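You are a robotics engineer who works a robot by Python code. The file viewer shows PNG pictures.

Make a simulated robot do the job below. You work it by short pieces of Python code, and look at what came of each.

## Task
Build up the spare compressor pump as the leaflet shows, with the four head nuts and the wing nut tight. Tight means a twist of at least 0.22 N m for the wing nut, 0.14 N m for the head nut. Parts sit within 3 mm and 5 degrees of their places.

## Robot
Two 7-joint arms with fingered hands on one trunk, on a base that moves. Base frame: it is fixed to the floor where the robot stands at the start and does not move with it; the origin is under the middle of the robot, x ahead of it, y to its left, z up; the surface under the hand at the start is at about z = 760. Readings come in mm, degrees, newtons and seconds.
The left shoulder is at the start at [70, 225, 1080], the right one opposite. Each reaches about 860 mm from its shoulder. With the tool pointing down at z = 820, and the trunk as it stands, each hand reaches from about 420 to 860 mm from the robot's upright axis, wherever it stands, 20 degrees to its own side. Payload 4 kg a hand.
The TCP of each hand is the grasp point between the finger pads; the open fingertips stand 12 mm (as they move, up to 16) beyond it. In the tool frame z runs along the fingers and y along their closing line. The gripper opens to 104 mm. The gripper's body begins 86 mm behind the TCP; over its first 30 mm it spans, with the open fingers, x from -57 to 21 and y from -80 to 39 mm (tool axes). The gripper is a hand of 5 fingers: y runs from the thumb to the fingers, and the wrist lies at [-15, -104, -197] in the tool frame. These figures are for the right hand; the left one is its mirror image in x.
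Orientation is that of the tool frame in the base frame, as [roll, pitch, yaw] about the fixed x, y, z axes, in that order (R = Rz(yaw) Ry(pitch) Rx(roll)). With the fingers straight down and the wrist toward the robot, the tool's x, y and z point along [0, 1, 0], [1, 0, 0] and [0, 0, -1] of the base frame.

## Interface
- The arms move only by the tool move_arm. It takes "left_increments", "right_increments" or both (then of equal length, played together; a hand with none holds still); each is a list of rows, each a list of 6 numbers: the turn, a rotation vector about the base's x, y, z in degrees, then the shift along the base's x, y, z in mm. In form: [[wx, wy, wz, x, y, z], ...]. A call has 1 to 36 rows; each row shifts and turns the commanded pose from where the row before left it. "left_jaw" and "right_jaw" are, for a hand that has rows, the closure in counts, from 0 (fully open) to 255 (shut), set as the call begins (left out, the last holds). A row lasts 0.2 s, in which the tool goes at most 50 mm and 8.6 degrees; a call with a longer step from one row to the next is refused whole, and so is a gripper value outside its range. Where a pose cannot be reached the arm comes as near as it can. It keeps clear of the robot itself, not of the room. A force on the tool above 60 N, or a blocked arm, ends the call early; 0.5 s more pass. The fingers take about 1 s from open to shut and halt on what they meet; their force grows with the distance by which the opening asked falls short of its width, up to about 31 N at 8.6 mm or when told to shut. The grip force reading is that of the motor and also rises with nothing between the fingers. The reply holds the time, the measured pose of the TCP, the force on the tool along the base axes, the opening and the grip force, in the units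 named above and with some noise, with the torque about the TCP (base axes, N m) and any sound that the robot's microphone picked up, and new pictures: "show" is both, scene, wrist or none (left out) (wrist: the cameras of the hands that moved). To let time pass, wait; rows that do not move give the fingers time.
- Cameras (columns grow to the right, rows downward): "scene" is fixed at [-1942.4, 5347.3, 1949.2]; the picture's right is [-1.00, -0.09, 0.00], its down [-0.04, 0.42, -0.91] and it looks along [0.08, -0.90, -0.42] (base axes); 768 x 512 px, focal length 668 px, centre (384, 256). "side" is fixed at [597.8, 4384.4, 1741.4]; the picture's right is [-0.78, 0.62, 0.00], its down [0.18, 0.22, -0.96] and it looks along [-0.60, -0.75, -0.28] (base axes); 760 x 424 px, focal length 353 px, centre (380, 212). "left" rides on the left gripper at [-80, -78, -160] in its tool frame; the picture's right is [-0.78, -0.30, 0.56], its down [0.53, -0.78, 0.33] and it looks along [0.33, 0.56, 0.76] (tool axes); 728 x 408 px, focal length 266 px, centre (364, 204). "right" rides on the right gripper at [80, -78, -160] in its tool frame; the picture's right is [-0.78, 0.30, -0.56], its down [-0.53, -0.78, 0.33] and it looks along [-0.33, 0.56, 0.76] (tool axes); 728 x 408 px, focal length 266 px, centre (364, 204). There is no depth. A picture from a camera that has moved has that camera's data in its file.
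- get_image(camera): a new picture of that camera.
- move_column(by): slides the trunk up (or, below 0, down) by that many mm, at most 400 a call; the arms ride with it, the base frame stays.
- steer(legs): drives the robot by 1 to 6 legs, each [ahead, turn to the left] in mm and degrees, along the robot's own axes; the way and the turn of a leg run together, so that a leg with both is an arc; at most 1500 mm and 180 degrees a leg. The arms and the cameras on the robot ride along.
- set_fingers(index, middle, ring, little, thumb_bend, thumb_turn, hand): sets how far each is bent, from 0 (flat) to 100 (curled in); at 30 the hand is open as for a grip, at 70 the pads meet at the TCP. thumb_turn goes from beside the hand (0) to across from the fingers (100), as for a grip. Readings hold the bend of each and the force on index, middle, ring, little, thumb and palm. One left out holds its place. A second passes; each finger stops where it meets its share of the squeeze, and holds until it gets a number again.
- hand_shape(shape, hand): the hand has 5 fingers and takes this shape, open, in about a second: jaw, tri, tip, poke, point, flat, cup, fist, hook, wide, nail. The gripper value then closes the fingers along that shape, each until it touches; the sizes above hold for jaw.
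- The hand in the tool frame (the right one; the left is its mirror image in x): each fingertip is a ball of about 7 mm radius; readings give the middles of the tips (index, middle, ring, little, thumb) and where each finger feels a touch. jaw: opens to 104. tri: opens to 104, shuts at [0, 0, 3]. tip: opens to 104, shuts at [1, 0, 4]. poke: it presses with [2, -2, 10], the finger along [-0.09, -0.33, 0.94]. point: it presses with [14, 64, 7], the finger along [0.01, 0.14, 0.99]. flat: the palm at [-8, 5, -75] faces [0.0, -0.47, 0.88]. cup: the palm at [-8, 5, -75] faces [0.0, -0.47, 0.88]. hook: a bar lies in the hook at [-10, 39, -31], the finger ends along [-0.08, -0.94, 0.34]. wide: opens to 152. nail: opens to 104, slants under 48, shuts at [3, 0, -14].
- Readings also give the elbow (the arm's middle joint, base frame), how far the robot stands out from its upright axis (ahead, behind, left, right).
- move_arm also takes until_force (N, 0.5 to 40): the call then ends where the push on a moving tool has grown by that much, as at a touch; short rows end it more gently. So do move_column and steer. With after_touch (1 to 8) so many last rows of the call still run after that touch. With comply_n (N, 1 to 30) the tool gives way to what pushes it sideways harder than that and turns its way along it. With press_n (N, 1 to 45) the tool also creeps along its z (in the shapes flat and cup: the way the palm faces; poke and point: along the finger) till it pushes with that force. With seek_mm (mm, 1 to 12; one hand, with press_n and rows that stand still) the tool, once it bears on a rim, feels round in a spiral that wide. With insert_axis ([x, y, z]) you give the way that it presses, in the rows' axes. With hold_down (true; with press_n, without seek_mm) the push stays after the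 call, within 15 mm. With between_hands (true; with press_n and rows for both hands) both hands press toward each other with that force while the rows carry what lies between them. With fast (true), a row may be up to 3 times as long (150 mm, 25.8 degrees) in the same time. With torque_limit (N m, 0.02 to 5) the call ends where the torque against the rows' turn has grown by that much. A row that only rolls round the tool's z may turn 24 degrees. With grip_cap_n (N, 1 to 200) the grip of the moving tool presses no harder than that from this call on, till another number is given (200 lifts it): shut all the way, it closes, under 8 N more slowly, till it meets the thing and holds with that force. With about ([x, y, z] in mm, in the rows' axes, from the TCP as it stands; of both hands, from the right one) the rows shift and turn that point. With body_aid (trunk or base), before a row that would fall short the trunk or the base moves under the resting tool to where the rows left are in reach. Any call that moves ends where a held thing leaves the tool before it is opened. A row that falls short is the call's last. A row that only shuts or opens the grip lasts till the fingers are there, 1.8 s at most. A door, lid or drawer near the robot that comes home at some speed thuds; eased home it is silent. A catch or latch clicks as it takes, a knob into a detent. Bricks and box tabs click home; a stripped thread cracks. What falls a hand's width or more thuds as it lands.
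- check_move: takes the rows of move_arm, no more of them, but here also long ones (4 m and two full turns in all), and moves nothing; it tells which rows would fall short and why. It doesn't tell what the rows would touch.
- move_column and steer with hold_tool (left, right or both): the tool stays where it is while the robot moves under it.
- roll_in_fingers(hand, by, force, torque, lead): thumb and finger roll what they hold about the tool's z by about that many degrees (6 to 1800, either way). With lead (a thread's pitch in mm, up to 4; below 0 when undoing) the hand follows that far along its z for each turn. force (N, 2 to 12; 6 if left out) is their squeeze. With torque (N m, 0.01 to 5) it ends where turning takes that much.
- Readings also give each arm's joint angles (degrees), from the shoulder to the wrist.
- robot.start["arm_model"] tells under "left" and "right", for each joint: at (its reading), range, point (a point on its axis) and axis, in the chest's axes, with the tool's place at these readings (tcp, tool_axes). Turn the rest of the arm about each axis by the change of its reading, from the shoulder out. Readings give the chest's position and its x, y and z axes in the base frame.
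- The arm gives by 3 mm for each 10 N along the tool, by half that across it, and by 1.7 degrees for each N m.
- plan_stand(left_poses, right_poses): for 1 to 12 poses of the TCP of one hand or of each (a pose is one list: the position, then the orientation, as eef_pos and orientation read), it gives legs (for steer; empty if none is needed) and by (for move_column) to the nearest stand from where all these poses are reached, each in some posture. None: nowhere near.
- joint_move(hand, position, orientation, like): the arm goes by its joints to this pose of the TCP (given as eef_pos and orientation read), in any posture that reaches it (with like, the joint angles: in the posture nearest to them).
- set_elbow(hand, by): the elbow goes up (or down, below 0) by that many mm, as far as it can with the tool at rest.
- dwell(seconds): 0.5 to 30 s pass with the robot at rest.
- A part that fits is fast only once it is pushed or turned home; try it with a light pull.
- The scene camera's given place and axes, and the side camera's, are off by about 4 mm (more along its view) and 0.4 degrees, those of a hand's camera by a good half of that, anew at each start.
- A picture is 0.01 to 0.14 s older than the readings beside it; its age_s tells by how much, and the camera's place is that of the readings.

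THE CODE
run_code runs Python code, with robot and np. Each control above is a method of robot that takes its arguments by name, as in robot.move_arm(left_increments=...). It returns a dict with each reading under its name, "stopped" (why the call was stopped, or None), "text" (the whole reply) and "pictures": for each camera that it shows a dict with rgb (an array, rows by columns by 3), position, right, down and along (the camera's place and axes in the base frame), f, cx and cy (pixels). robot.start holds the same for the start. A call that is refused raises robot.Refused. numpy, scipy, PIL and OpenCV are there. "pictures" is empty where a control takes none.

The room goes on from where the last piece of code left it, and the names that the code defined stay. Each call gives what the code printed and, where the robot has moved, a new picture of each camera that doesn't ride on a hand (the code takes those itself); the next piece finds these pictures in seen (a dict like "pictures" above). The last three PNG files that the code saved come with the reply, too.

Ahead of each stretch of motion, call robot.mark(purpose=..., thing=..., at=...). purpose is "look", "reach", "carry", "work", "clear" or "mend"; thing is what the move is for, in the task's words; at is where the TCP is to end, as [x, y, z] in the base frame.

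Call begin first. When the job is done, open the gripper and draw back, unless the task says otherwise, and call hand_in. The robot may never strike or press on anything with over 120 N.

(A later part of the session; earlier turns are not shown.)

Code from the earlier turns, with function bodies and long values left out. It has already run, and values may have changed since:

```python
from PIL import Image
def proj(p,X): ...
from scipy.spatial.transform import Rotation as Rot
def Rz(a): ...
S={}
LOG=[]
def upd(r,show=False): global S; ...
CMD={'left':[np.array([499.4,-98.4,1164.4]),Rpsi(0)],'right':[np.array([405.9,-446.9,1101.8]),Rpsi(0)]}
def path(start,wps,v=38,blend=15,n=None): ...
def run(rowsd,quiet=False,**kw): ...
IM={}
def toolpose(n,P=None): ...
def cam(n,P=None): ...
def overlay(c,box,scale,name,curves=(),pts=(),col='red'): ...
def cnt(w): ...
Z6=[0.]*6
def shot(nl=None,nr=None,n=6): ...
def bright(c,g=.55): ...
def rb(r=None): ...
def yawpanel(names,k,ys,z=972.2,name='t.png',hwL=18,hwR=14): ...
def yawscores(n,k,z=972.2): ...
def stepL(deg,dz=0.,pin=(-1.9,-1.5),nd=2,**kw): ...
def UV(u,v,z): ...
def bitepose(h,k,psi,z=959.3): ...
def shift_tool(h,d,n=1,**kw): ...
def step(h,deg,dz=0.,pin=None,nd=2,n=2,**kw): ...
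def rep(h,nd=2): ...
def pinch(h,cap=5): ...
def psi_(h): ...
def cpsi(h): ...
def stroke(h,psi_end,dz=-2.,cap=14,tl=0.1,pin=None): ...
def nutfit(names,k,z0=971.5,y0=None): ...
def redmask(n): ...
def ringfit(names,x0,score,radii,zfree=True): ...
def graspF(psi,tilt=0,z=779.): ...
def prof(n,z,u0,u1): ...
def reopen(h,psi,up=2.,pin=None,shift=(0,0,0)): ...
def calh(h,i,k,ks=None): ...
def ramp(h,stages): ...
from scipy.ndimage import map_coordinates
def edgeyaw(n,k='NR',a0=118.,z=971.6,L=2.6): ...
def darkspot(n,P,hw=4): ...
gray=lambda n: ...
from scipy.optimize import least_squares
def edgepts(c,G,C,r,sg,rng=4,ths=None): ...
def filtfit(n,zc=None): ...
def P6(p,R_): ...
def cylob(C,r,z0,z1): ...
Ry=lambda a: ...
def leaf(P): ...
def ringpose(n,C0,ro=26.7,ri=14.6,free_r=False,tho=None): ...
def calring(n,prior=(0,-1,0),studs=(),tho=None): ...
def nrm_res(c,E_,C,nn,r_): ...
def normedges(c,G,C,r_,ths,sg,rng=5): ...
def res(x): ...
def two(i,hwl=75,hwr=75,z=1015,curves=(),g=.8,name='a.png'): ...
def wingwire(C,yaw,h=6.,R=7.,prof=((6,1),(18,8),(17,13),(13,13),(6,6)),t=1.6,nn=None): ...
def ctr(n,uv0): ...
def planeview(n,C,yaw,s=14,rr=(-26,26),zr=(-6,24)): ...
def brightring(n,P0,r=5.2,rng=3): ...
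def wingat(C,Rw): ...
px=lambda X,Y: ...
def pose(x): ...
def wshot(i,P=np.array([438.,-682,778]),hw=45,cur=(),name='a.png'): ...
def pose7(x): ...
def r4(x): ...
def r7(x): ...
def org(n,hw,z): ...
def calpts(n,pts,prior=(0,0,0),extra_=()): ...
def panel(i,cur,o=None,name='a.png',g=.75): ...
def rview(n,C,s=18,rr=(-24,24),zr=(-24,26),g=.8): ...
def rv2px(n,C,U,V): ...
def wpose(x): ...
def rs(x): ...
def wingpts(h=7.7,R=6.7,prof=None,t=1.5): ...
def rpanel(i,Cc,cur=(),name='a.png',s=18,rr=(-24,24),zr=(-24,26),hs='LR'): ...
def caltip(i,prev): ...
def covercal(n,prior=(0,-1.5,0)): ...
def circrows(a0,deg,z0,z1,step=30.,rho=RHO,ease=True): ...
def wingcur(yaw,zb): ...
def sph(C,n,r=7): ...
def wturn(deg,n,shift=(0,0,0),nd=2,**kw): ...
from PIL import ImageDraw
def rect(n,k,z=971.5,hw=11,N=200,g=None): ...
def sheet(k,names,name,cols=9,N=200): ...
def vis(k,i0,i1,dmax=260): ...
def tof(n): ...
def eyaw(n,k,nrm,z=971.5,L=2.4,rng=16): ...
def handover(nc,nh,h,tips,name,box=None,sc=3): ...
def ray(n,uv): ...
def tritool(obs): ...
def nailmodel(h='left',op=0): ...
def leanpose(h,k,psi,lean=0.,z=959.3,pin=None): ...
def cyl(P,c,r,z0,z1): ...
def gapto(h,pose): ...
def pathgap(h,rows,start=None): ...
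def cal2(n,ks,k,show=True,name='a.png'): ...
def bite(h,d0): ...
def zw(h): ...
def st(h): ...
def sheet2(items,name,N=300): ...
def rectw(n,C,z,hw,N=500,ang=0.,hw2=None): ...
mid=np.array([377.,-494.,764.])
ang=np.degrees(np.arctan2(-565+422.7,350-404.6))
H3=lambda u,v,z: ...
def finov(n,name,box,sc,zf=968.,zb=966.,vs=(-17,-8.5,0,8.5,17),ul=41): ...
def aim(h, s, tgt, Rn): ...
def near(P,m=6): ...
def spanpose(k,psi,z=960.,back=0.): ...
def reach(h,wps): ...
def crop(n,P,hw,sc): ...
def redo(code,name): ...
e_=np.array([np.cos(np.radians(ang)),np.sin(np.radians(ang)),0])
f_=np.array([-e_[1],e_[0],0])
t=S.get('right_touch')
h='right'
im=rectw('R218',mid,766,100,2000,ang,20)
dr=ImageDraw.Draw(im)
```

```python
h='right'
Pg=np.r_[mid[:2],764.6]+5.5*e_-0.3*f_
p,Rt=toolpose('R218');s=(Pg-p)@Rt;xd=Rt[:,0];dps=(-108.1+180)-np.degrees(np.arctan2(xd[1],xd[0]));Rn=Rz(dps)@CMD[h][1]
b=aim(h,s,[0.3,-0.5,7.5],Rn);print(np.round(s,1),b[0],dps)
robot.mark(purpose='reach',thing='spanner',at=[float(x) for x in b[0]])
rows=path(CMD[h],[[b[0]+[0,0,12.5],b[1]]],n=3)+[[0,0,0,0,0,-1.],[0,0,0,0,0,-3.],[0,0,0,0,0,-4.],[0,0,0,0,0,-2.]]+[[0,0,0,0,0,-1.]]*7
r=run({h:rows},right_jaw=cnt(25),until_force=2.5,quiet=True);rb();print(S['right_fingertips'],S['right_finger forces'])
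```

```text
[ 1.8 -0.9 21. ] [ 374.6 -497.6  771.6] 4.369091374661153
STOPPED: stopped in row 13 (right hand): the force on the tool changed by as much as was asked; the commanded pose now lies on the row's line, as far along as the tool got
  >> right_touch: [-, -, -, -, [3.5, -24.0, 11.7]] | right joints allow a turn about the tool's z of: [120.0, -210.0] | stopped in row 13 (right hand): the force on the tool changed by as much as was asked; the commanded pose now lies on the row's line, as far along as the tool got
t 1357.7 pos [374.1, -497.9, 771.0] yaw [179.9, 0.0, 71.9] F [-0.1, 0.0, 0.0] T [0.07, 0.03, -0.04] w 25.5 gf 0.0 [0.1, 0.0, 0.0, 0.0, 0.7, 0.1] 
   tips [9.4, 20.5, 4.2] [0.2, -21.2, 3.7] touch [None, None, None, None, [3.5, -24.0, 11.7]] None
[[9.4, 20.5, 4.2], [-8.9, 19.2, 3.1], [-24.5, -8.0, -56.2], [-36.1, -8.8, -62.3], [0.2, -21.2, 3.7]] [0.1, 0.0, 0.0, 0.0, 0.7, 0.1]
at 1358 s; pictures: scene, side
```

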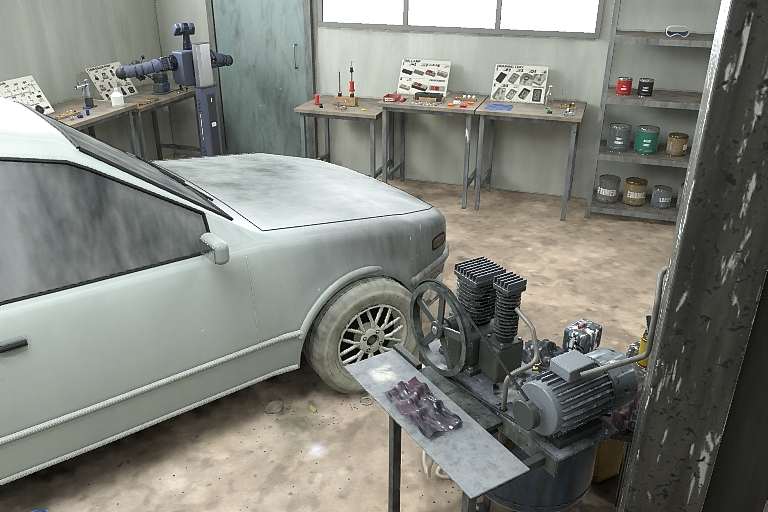

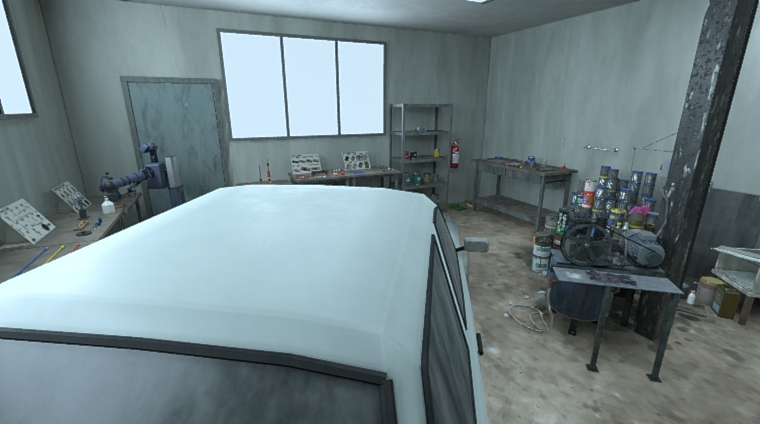

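```python
h='right'
robot.mark(purpose='carry',thing='spanner',at=[374.6,-497.6,788.])
run({h:[Z6]*2},press_n=3,quiet=True)
run({h:[Z6]*5},right_jaw=255,grip_cap_n=14,press_n=3,quiet=True);rb();print(S['right_fingertips'][:2])
ff=S['right_finger forces']
if min(ff[0],ff[1],ff[4])>1.5:
    run({h:[[0,0,0,0,0,4],[0,0,0,0,0,8],[0,0,0,0,0,6],Z6,Z6]},quiet=True);rb()
shot('L219','R219',n=6);rep(h,1);rb();print(S['right_fingertips'][:2])
Image.fromarray(bright(cam('R219'),.8)['rgb'][150:350,220:480]).resize((1560,1200),Image.LANCZOS).save('a.png')
Image.fromarray(bright(cam('L219'),.8)['rgb'][180:320,490:670]).resize((1440,1120),Image.LANCZOS).save('b.png')
```

```text
>> left_mean force: [0.0, -0.16, -0.02] | right_mean force: [-0.34, 0.31, 1.98] | right_touch: [-, -, -, -, [3.4, -24.6, 12.4]] | right joints allow a turn about the tool's z of: [120.0, -210.0]
  >> left_mean force: [0.14, -0.02, 0.08] | right_mean force: [0.06, -0.23, 4.03] | right_touch: [[9.5, 3.5, 9.5], [-5.8, 5.0, 10.9], -, -, [-3.4, -8.6, 10.0]] | right joints allow a turn about the tool's z of: [120.0, -210.0]
t 1361.3 pos [374.7, -498.3, 775.0] yaw [179.8, 0.0, 71.9] F [0.1, -0.2, 1.9] T [0.0, 0.0, 0.0] w 3.0 gf 10.3 [1.7, 4.0, 0.0, 0.0, 6.4, 0.1] 
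   tips [7.3, 4.5, 2.6] [0.0, -7.9, 2.1] touch [[9.5, 3.5, 9.5], [-5.8, 5.0, 10.9], None, None, [-3.4, -8.6, 10.0]] None
[[7.3, 4.5, 2.6], [-8.2, 6.8, 4.3]]
STOPPED: stopped in row 5 (right hand): the held thing left the tool; the commanded pose is now the measured one
  >> left_mean force: [0.14, -0.51, 0.35] | right_mean force: [-1.11, -0.15, -0.34] | right joints allow a turn about the tool's z of: [120.0, -210.0] | stopped in row 5 (right hand): the held thing left the tool; the commanded pose is now the measured one
t 1362.9 pos [374.4, -499.3, 788.9] yaw [179.9, 0.0, 71.9] F [0.3, -0.3, 0.4] T [0.04, 0.02, -0.02] w 1.2 gf 13.9 [0.0, 0.1, 0.0, 0.0, 0.0, 0.0] 
   tips [7.9, 3.3, 4.3] [0.4, -3.0, 0.8] touch None None
psi -18 z 788.9 Tz [-0.02, -0.02] -0.020 Ftool [-0.3  0.1 -0.1] w 0.9 ff 0.0 0.1 I [0. 0. 0.] T [0. 0. 0.] gap 0.0 tips x 7.5 0.4 
t 1368.0 pos [374.5, -499.2, 788.9] yaw [179.8, 0.0, 71.9] F [0.3, -0.1, -0.2] T [-0.02, -0.01, -0.02] w 0.9 gf 14.2 [0.0, 0.0, 0.1, 0.0, 0.1, 0.0] 
   tips [7.5, 4.8, 3.0] [0.4, -3.0, 0.8] touch None None
[[7.5, 4.8, 3.0], [-8.8, 3.1, 2.9]]
at 1368 s; pictures: scene, side, a.png, b.png
```

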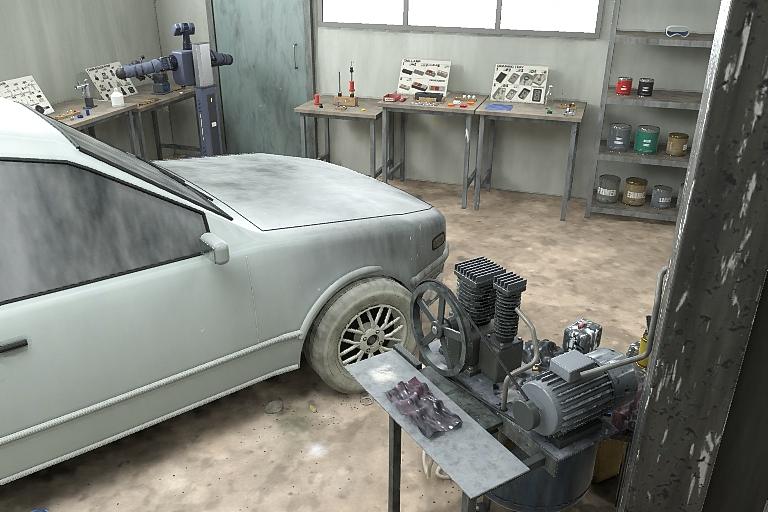

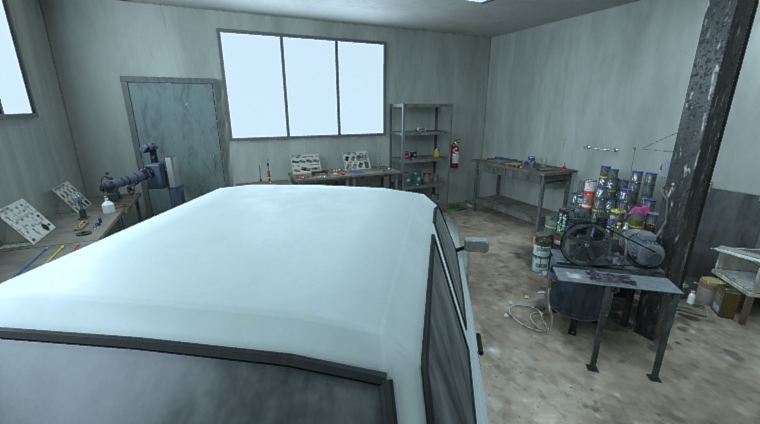

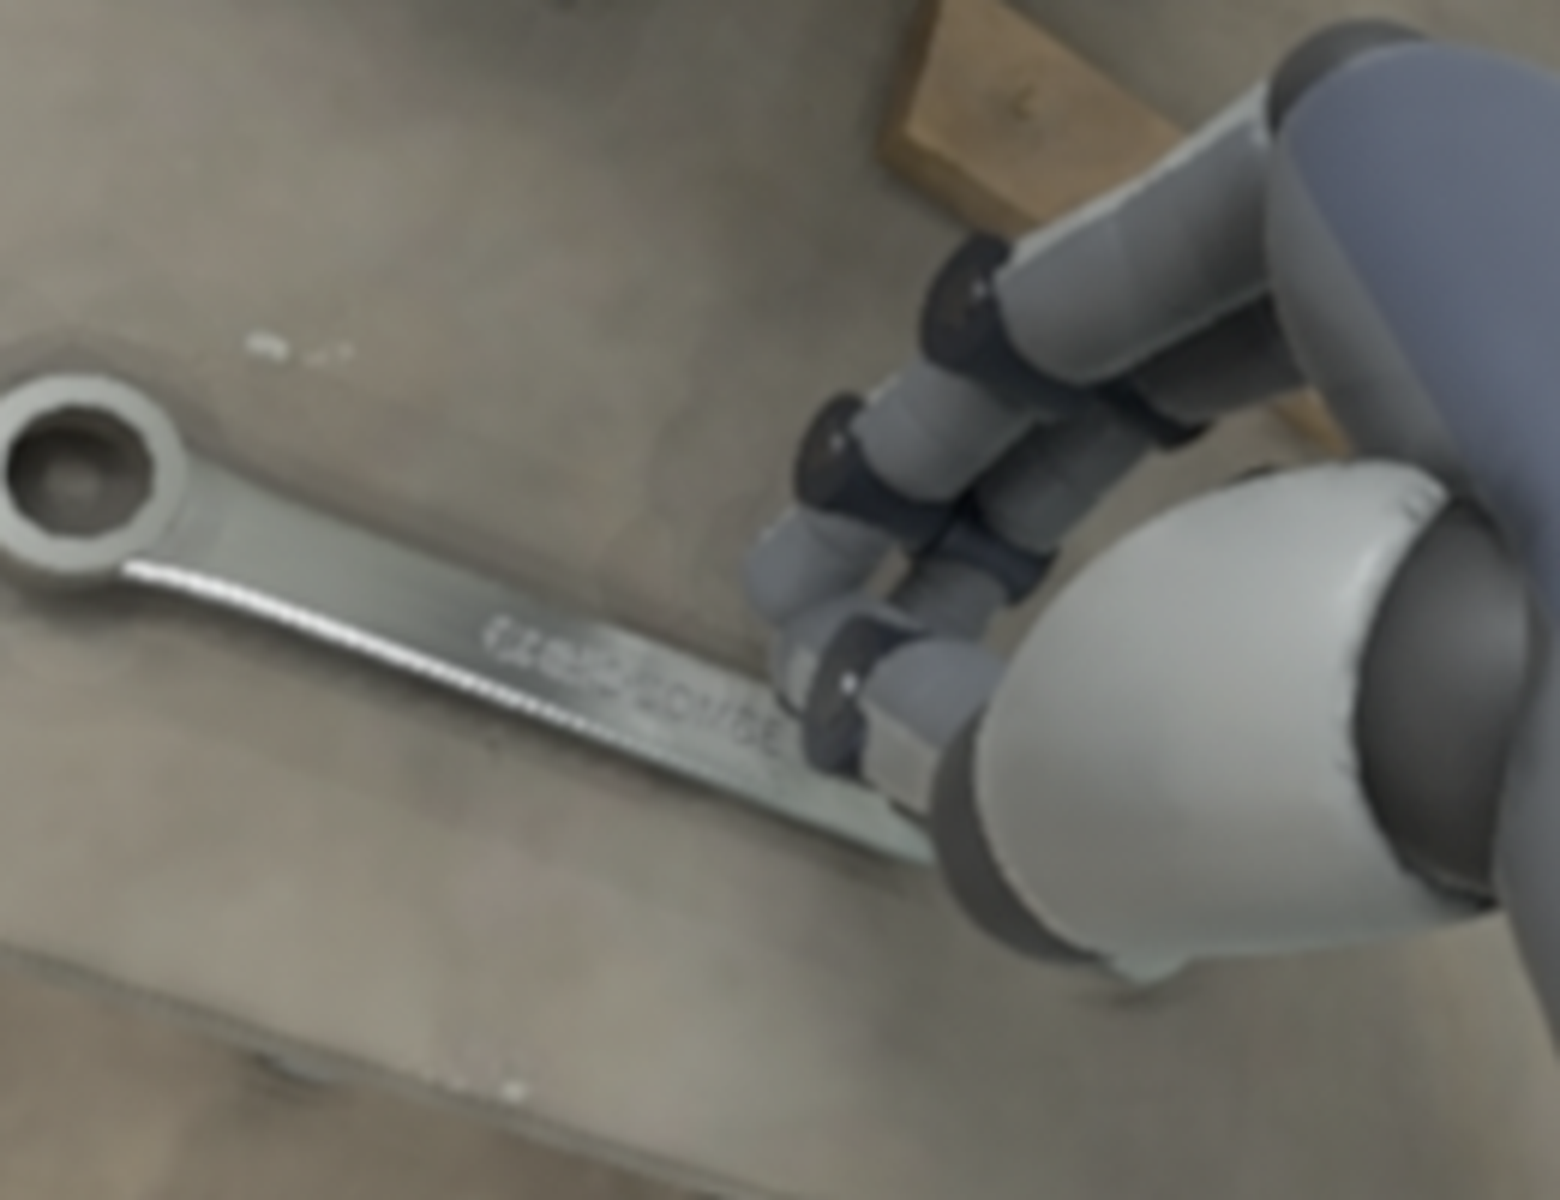

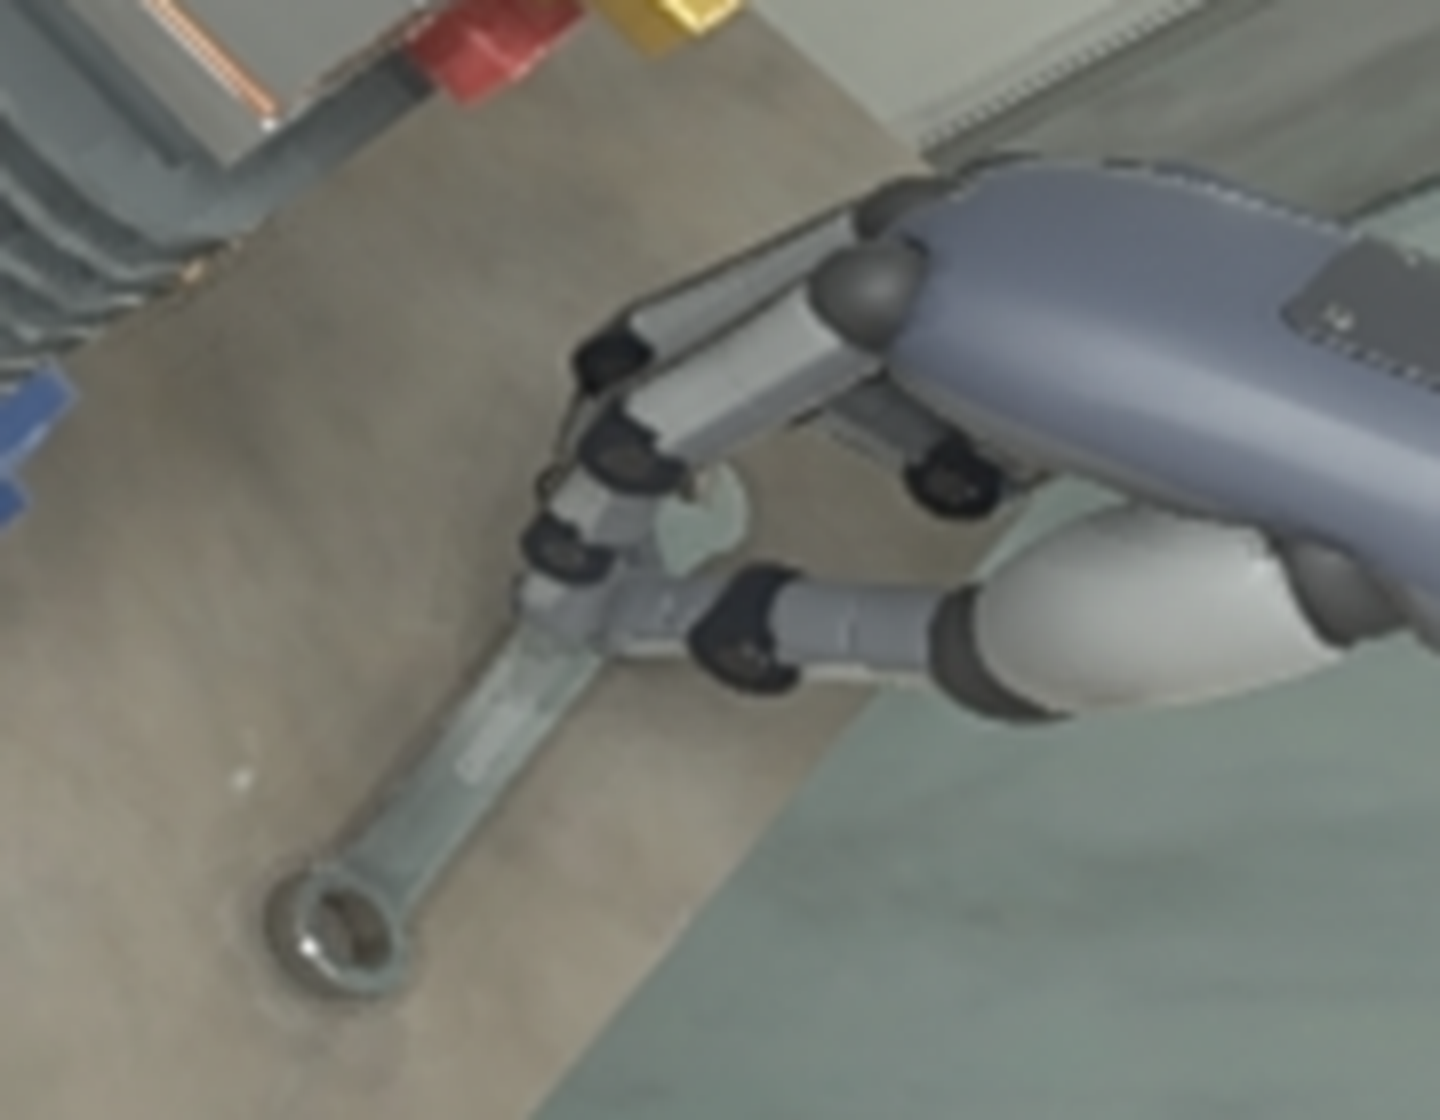

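```python
h='right'
robot.mark(purpose='mend',thing='spanner (slipped from the three-finger grip)',at=[374.5,-499.,789.])
upd(robot.hand_shape(shape='nail',hand='right'));print(S['right_fingertips'],S['right_eef_pos'])
shot(None,'R220',n=6);IM['R220']['d']=np.array([-.3,-1.2,0,0,0,0])
im=rectw('R220',mid,766,100,2000,ang,40);dr=ImageDraw.Draw(im);dr.line([(0,400),(2000,400)],fill='lime')
for x in range(0,2000,100): dr.line([(x,395),(x,405)],fill='lime')
im.save('a.png')
```

```text
[[1.1, 55.4, 4.7], [-8.8, -3.2, -45.8], [-25.5, -7.4, -56.3], [-36.2, -7.5, -65.1], [-0.4, -54.6, 2.8]] [374.5, -499.2, 788.9]
at 1372 s; pictures: scene, side, a.png
```

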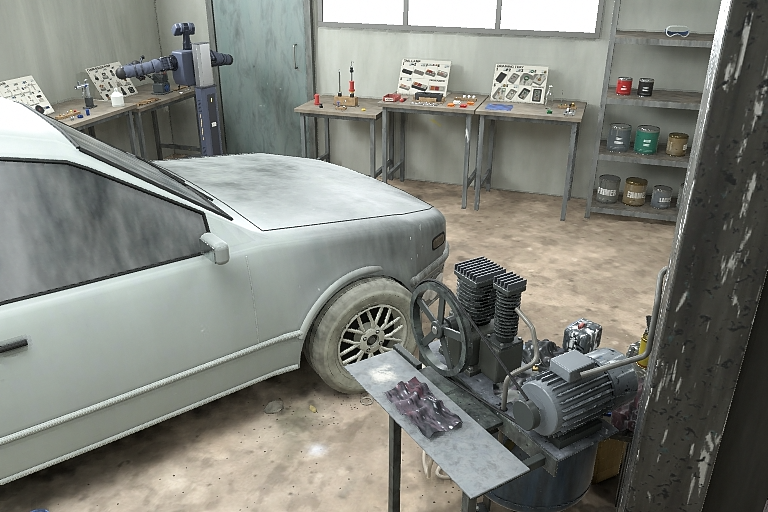

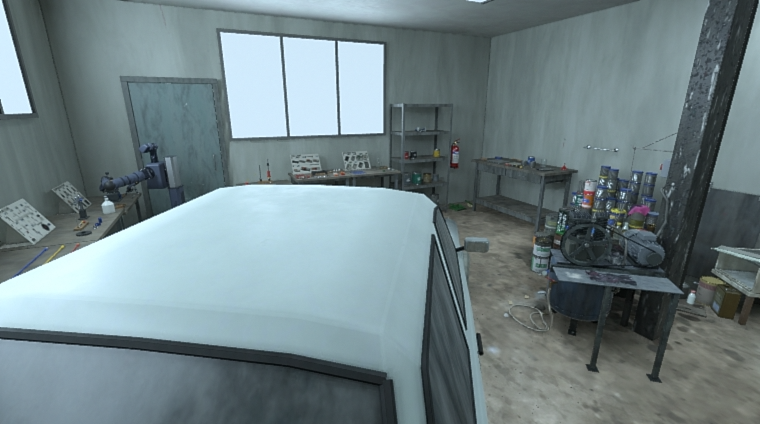

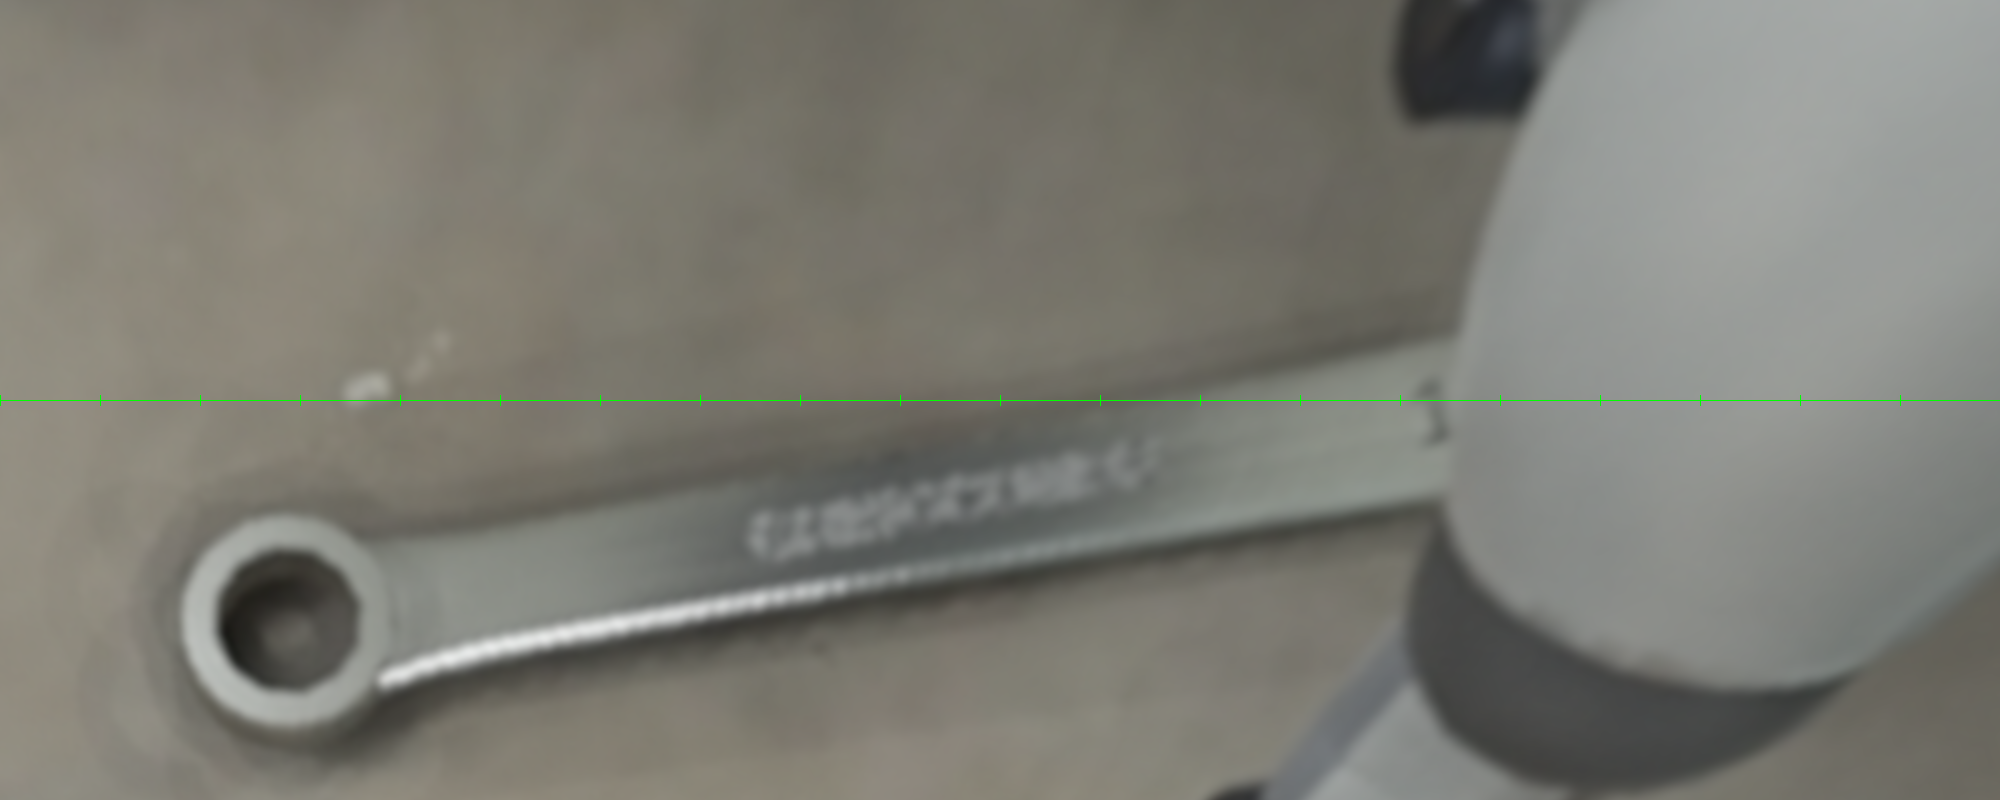

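```python
h='right'
Pg=np.r_[mid[:2],764.6]+7.9*e_-7.9*f_
p,Rt=toolpose('R220');s=(Pg-p)@Rt;xd=Rt[:,0];dps=(-100.+180)-np.degrees(np.arctan2(xd[1],xd[0]));Rn=Rz(dps)@CMD[h][1]
b=aim(h,s,[2.8,-0.8,-10.5],Rn);print(np.round(s,1),b[0],dps)
robot.mark(purpose='reach',thing='spanner',at=[float(x) for x in b[0]])
rows=path(CMD[h],[[b[0]+[0,0,26],b[1]]],n=4)+[[0,0,0,0,0,-5.]]*4+[[0,0,0,0,0,-3.]]+[[0,0,0,0,0,-1.2]]*6
r=run({h:rows},right_jaw=cnt(25),grip_cap_n=200,until_force=2.5,quiet=True);rb()
assert S['right_eef_pos'][2]<756.5
robot.mark(purpose='carry',thing='spanner',at=[float(b[0][0]),float(b[0][1]),775.])
run({h:[Z6]*8},right_jaw=255,grip_cap_n=5,press_n=3,quiet=True);rb()
if min(S['right_finger forces'][0],S['right_finger forces'][4])>2.5 and 7<S['right_grip_width']<16:
    run({h:[[0,0,0,0,0,6],[0,0,0,0,0,8],[0,0,0,0,0,8],Z6,Z6]},quiet=True);rb()
shot('L221','R221',n=6);rep(h,1);rb()
Image.fromarray(bright(cam('R221'),.8)['rgb'][150:350,220:480]).resize((1560,1200),Image.LANCZOS).save('a.png')
Image.fromarray(bright(cam('L221'),.8)['rgb'][180:320,490:670]).resize((1440,1120),Image.LANCZOS).save('b.png')
```

```text
[-0.7 -8.3 24. ] [ 366.7 -500.3  754.4] 8.068817565567912
STOPPED: stopped in row 15 (right hand): the force on the tool changed by as much as was asked; the commanded pose now lies on the row's line, as far along as the tool got
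  >> right_touch: [[6.3, 16.4, -6.7], -, -, -, -] | right joints allow a turn about the tool's z of: [130.0, -210.0] | stopped in row 15 (right hand): the force on the tool changed by as much as was asked; the commanded pose now lies on the row's line, as far along as the tool got
t 1375.9 pos [366.2, -500.2, 752.8] yaw [179.8, 0.0, 79.9] F [-0.6, 0.4, 1.5] T [0.01, -0.04, 0.0] w 25.2 gf 0.0 [1.6, 0.0, 0.0, 0.1, 0.1, 0.1] 
   tips [1.5, 19.9, -14.4] [2.1, -20.0, -15.6] touch [[6.3, 16.4, -6.7], None, None, None, None] None
  >> left_mean force: [-0.04, -0.26, 0.07] | right_mean force: [0.29, -0.93, 2.71] | right_touch: [[3.1, 6.1, -11.2], -, -, -, [1.7, -7.8, -11.4]] | right joints allow a turn about the tool's z of: [130.0, -210.0]
t 1378.6 pos [366.1, -500.2, 752.8] yaw [179.8, 0.0, 79.9] F [-0.8, -2.3, 3.5] T [0.02, -0.01, -0.01] w 8.8 gf 4.4 [5.5, 0.1, 0.0, 0.0, 4.8, 0.0] 
   tips [4.0, 9.6, -14.3] [2.1, -12.6, -15.0] touch [[3.1, 6.1, -11.2], None, None, None, [1.7, -7.8, -11.4]] None
  >> left_mean force: [-0.31, -0.28, 0.26] | right_mean force: [-0.07, -0.18, -0.54] | right_touch: [[3.0, 4.9, -10.6], -, -, -, [1.7, -8.9, -8.4]] | right joints allow a turn about the tool's z of: [120.0, -210.0]
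t 1379.9 pos [366.2, -498.5, 773.7] yaw [179.9, 0.0, 79.9] F [-0.9, -0.3, -0.8] T [-0.01, 0.0, 0.05] w 7.7 gf 5.2 [3.9, 0.0, 0.0, 0.0, 6.0, 0.0] 
   tips [4.0, 9.6, -14.3] [3.0, -14.1, -14.5] touch [[3.0, 4.9, -10.6], None, None, None, [1.7, -8.9, -8.4]] None
psi -10 z 773.7 Tz [0.05, 0.01] 0.030 Ftool [ 0.7 -0.   0.7] w 7.3 ff 3.6 5.6 I [  2.6   4.5 -10.6] T [ 2.2 -8.3 -9.2] gap 12.8 tips x 3.6 1.9 
t 1385.1 pos [366.3, -498.5, 773.7] yaw [179.8, 0.0, 79.9] F [-0.2, 0.0, -1.3] T [-0.02, 0.02, 0.01] w 7.3 gf 5.0 [3.6, 0.0, 0.0, 0.1, 5.6, 0.1] 
   tips [3.6, 9.7, -13.7] [1.9, -13.8, -14.5] touch [[2.1, 4.1, -10.7], None, None, None, [2.6, -7.7, -10.0]] None
at 1385 s; pictures: scene, side, a.png, b.png
```

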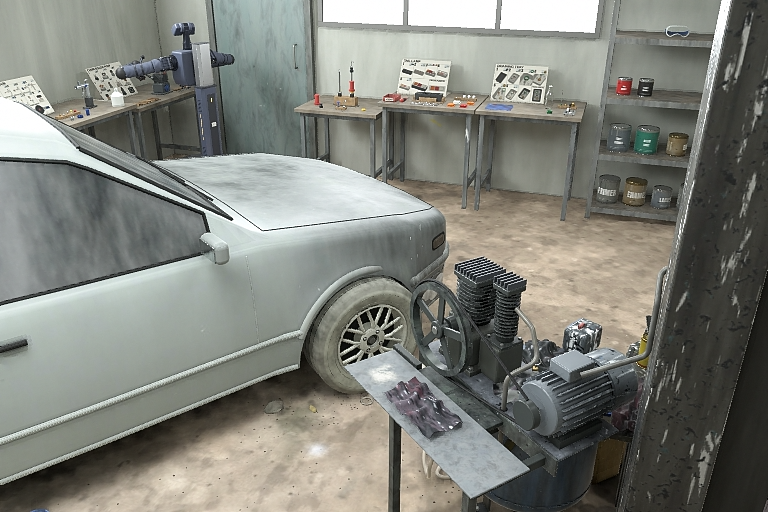

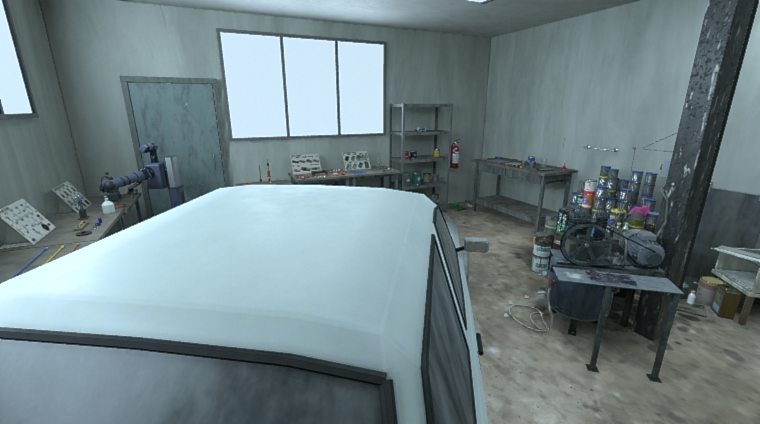

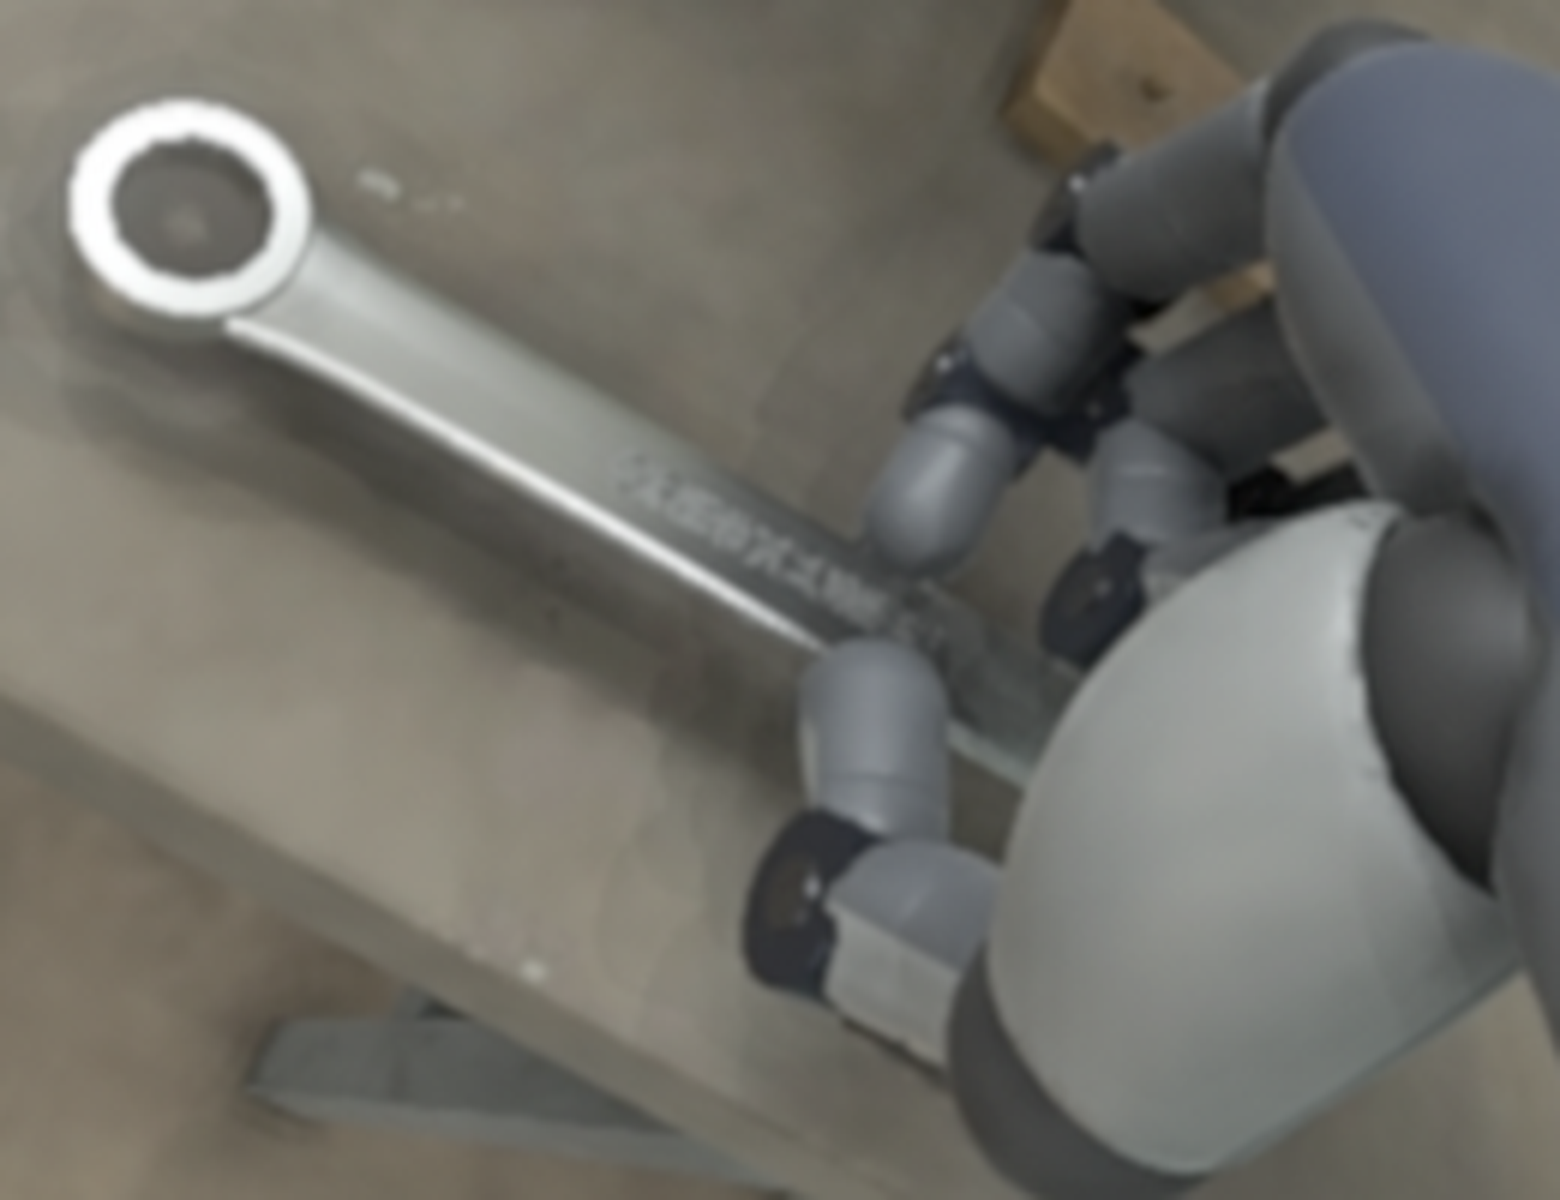

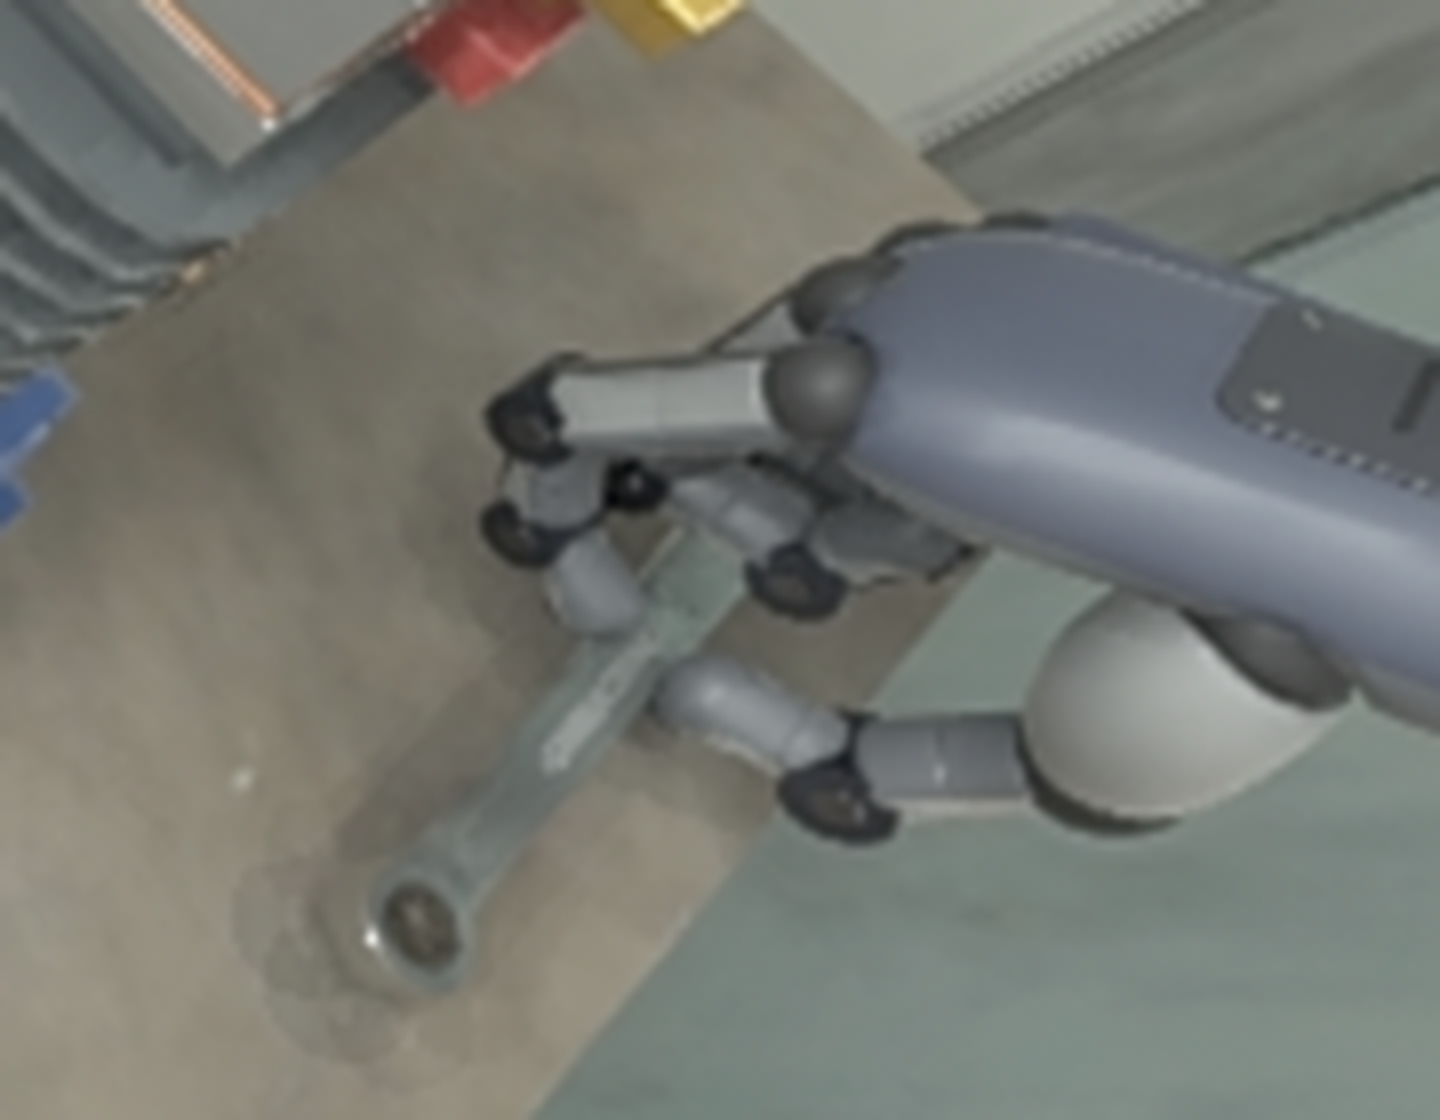

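```python
JA=np.radians(16.);JC=np.array([151.,0.8,0])
def spwire(top=True):
    # spanner frame: origin ring centre (mid-plane), a toward the jaw, c up
    ja=np.array([np.cos(JA),np.sin(JA),0]);jb=np.array([-np.sin(JA),np.cos(JA),0]);th=np.linspace(0,2*np.pi,37)
    W={}
    W['ro']=np.c_[10.5*np.cos(th),10.5*np.sin(th),0*th+4.5];W['ri']=np.c_[7.2*np.cos(th),7.2*np.sin(th),0*th+4.5];W['rb']=np.c_[10.5*np.cos(th),10.5*np.sin(th),0*th-4.5];W['rib']=np.c_[7.2*np.cos(th),7.2*np.sin(th),0*th-4.5]
    a=np.array([10,16,25,76,116,126,135]);w=np.array([6.9,6.4,6.3,7.0,7.7,8.3,9.6])
    W['e1']=np.c_[a,w,0*a];W['e2']=np.c_[a,-w,0*a]
    pts=[(10,6.7),(-3.85,6.7),(-7.3,0),(-3.85,-6.7),(10,-6.7),(9.5,-9),(5,-13),(-2,-14.6),(-9,-13),(-15,-7),(-16.8,0),(-15,7),(-9,13),(-2,14.6),(5,13),(9.5,9),(10,6.7)]
    W['jt']=np.array([JC+ja*x+jb*y+[0,0,2.75] for x,y in pts]);W['jb']=W['jt']-[0,0,5.5]
    return W
SW=spwire();R0S=np.array([[-1,0,0],[0,1,0],[0,0,-1.]]);PIN=np.array([80.5,0,0])
def sp_tool(q):
    # q: pinch point in tool (3), roll, pitch, yaw (deg, about tool x,y,z)
    Rq=Rot.from_euler('xyz',q[3:],degrees=True).as_matrix()@R0S;return np.array(q[:3])-Rq@PIN,Rq
def sp_world(q,pose):
    o,Rq=sp_tool(q);return pose[0]+pose[1]@o,pose[1]@Rq
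def spov(nc,nh,q,name,box,sc,keys=('ro','ri','rb','e1','e2','jt','jb'),g=.8,extra=()):
    o,Rw=sp_world(q,toolpose(nh));overlay(bright(cam(nc),g),box,sc,name,[(SW[k]@Rw.T+o,'red' if k not in('rb','jb','rib') else 'yellow') for k in keys]+list(extra))
def ringfit(n,q0,verbose=True):
    # fit ring edges (outer top far side + inner top) and the handle's edges in the right camera
    c=cam(n);G=c['rgb'].astype(float).mean(2);pose=toolpose(n);q=np.array(q0,float)
    for it in range(4):
        o,Rw=sp_world(q,pose);obs=[]
        items=[(SW['ro'][i],np.r_[SW['ro'][i][:2]/10.5,0],-1) for i in range(36) if 3<i<33]+[(SW['ri'][i],np.r_[SW['ri'][i][:2]/7.2,0],1) for i in range(36)]
        for P,nn,sg in items:
            t=np.linspace(-1.8,1.8,37) if it else np.linspace(-2.5,2.5,51);U=proj(c,(P+t[:,None]*nn)@Rw.T+o);v=map_coordinates(G,[U[:,1]-.5,U[:,0]-.5],order=3);g=sg*np.gradient(v);j=g.argmax()
            if 0<j<len(t)-1 and g[j]>.8: d=U[-1]-U[0];obs.append((P,U[j],d/np.linalg.norm(d)))
        def f(x):
            o,Rw=sp_world(x,pose);return np.r_[[(proj(c,Rw@P+o)-u)@d/.4 for P,u,d in obs],(x-q0)/[3,.4,.4,4,3,5]]
        q=least_squares(f,q,loss='soft_l1').x
    if verbose: print(n,'q',np.round(q,1),len(obs),'rms %.2f'%np.sqrt(np.mean(f(q)[:-6]**2)*.16))
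    return q
IM['R221']['d']=np.array([-.3,-1.2,0,0,0,0]);cal2('L221',('NL','FL','NR'),'NL',show=False)
t=np.mean([np.array([l['right_touch'][0],l['right_touch'][4]]) for l in LOG[-3:]],0);print(t)
Q0=np.array([2.8,-1.9,-9.2,-8,0,0]);Q=ringfit('R221',Q0)
spov('R221','R221',Q,'a.png',(220,150,420,310),8,keys=('ro','ri','rb','rib','e1','e2'))
spov('L221','R221',Q,'b.png',(510,220,630,320),12)
```

```text
NL [11.3 -2.2  0.6] FL [ 8.4 -1.6  0.8] NR [ 4.1 -2.4  0.2] res [ 0.  -0.2 -0.1 -0.1  0.2  0.3]
L221 stud top in tool [-147.6   15.5   55.9] cam corr [-0.6 -1.2  1.  -0.1  0.  -0.1]
[[  2.7   5.  -10.8]
 [  2.   -8.1  -9.9]]
R221 q [ 3.4 -1.9 -9.1 -7.7 -3.8  1. ] 65 rms 0.20
at 1385 s; pictures: a.png, b.png
```

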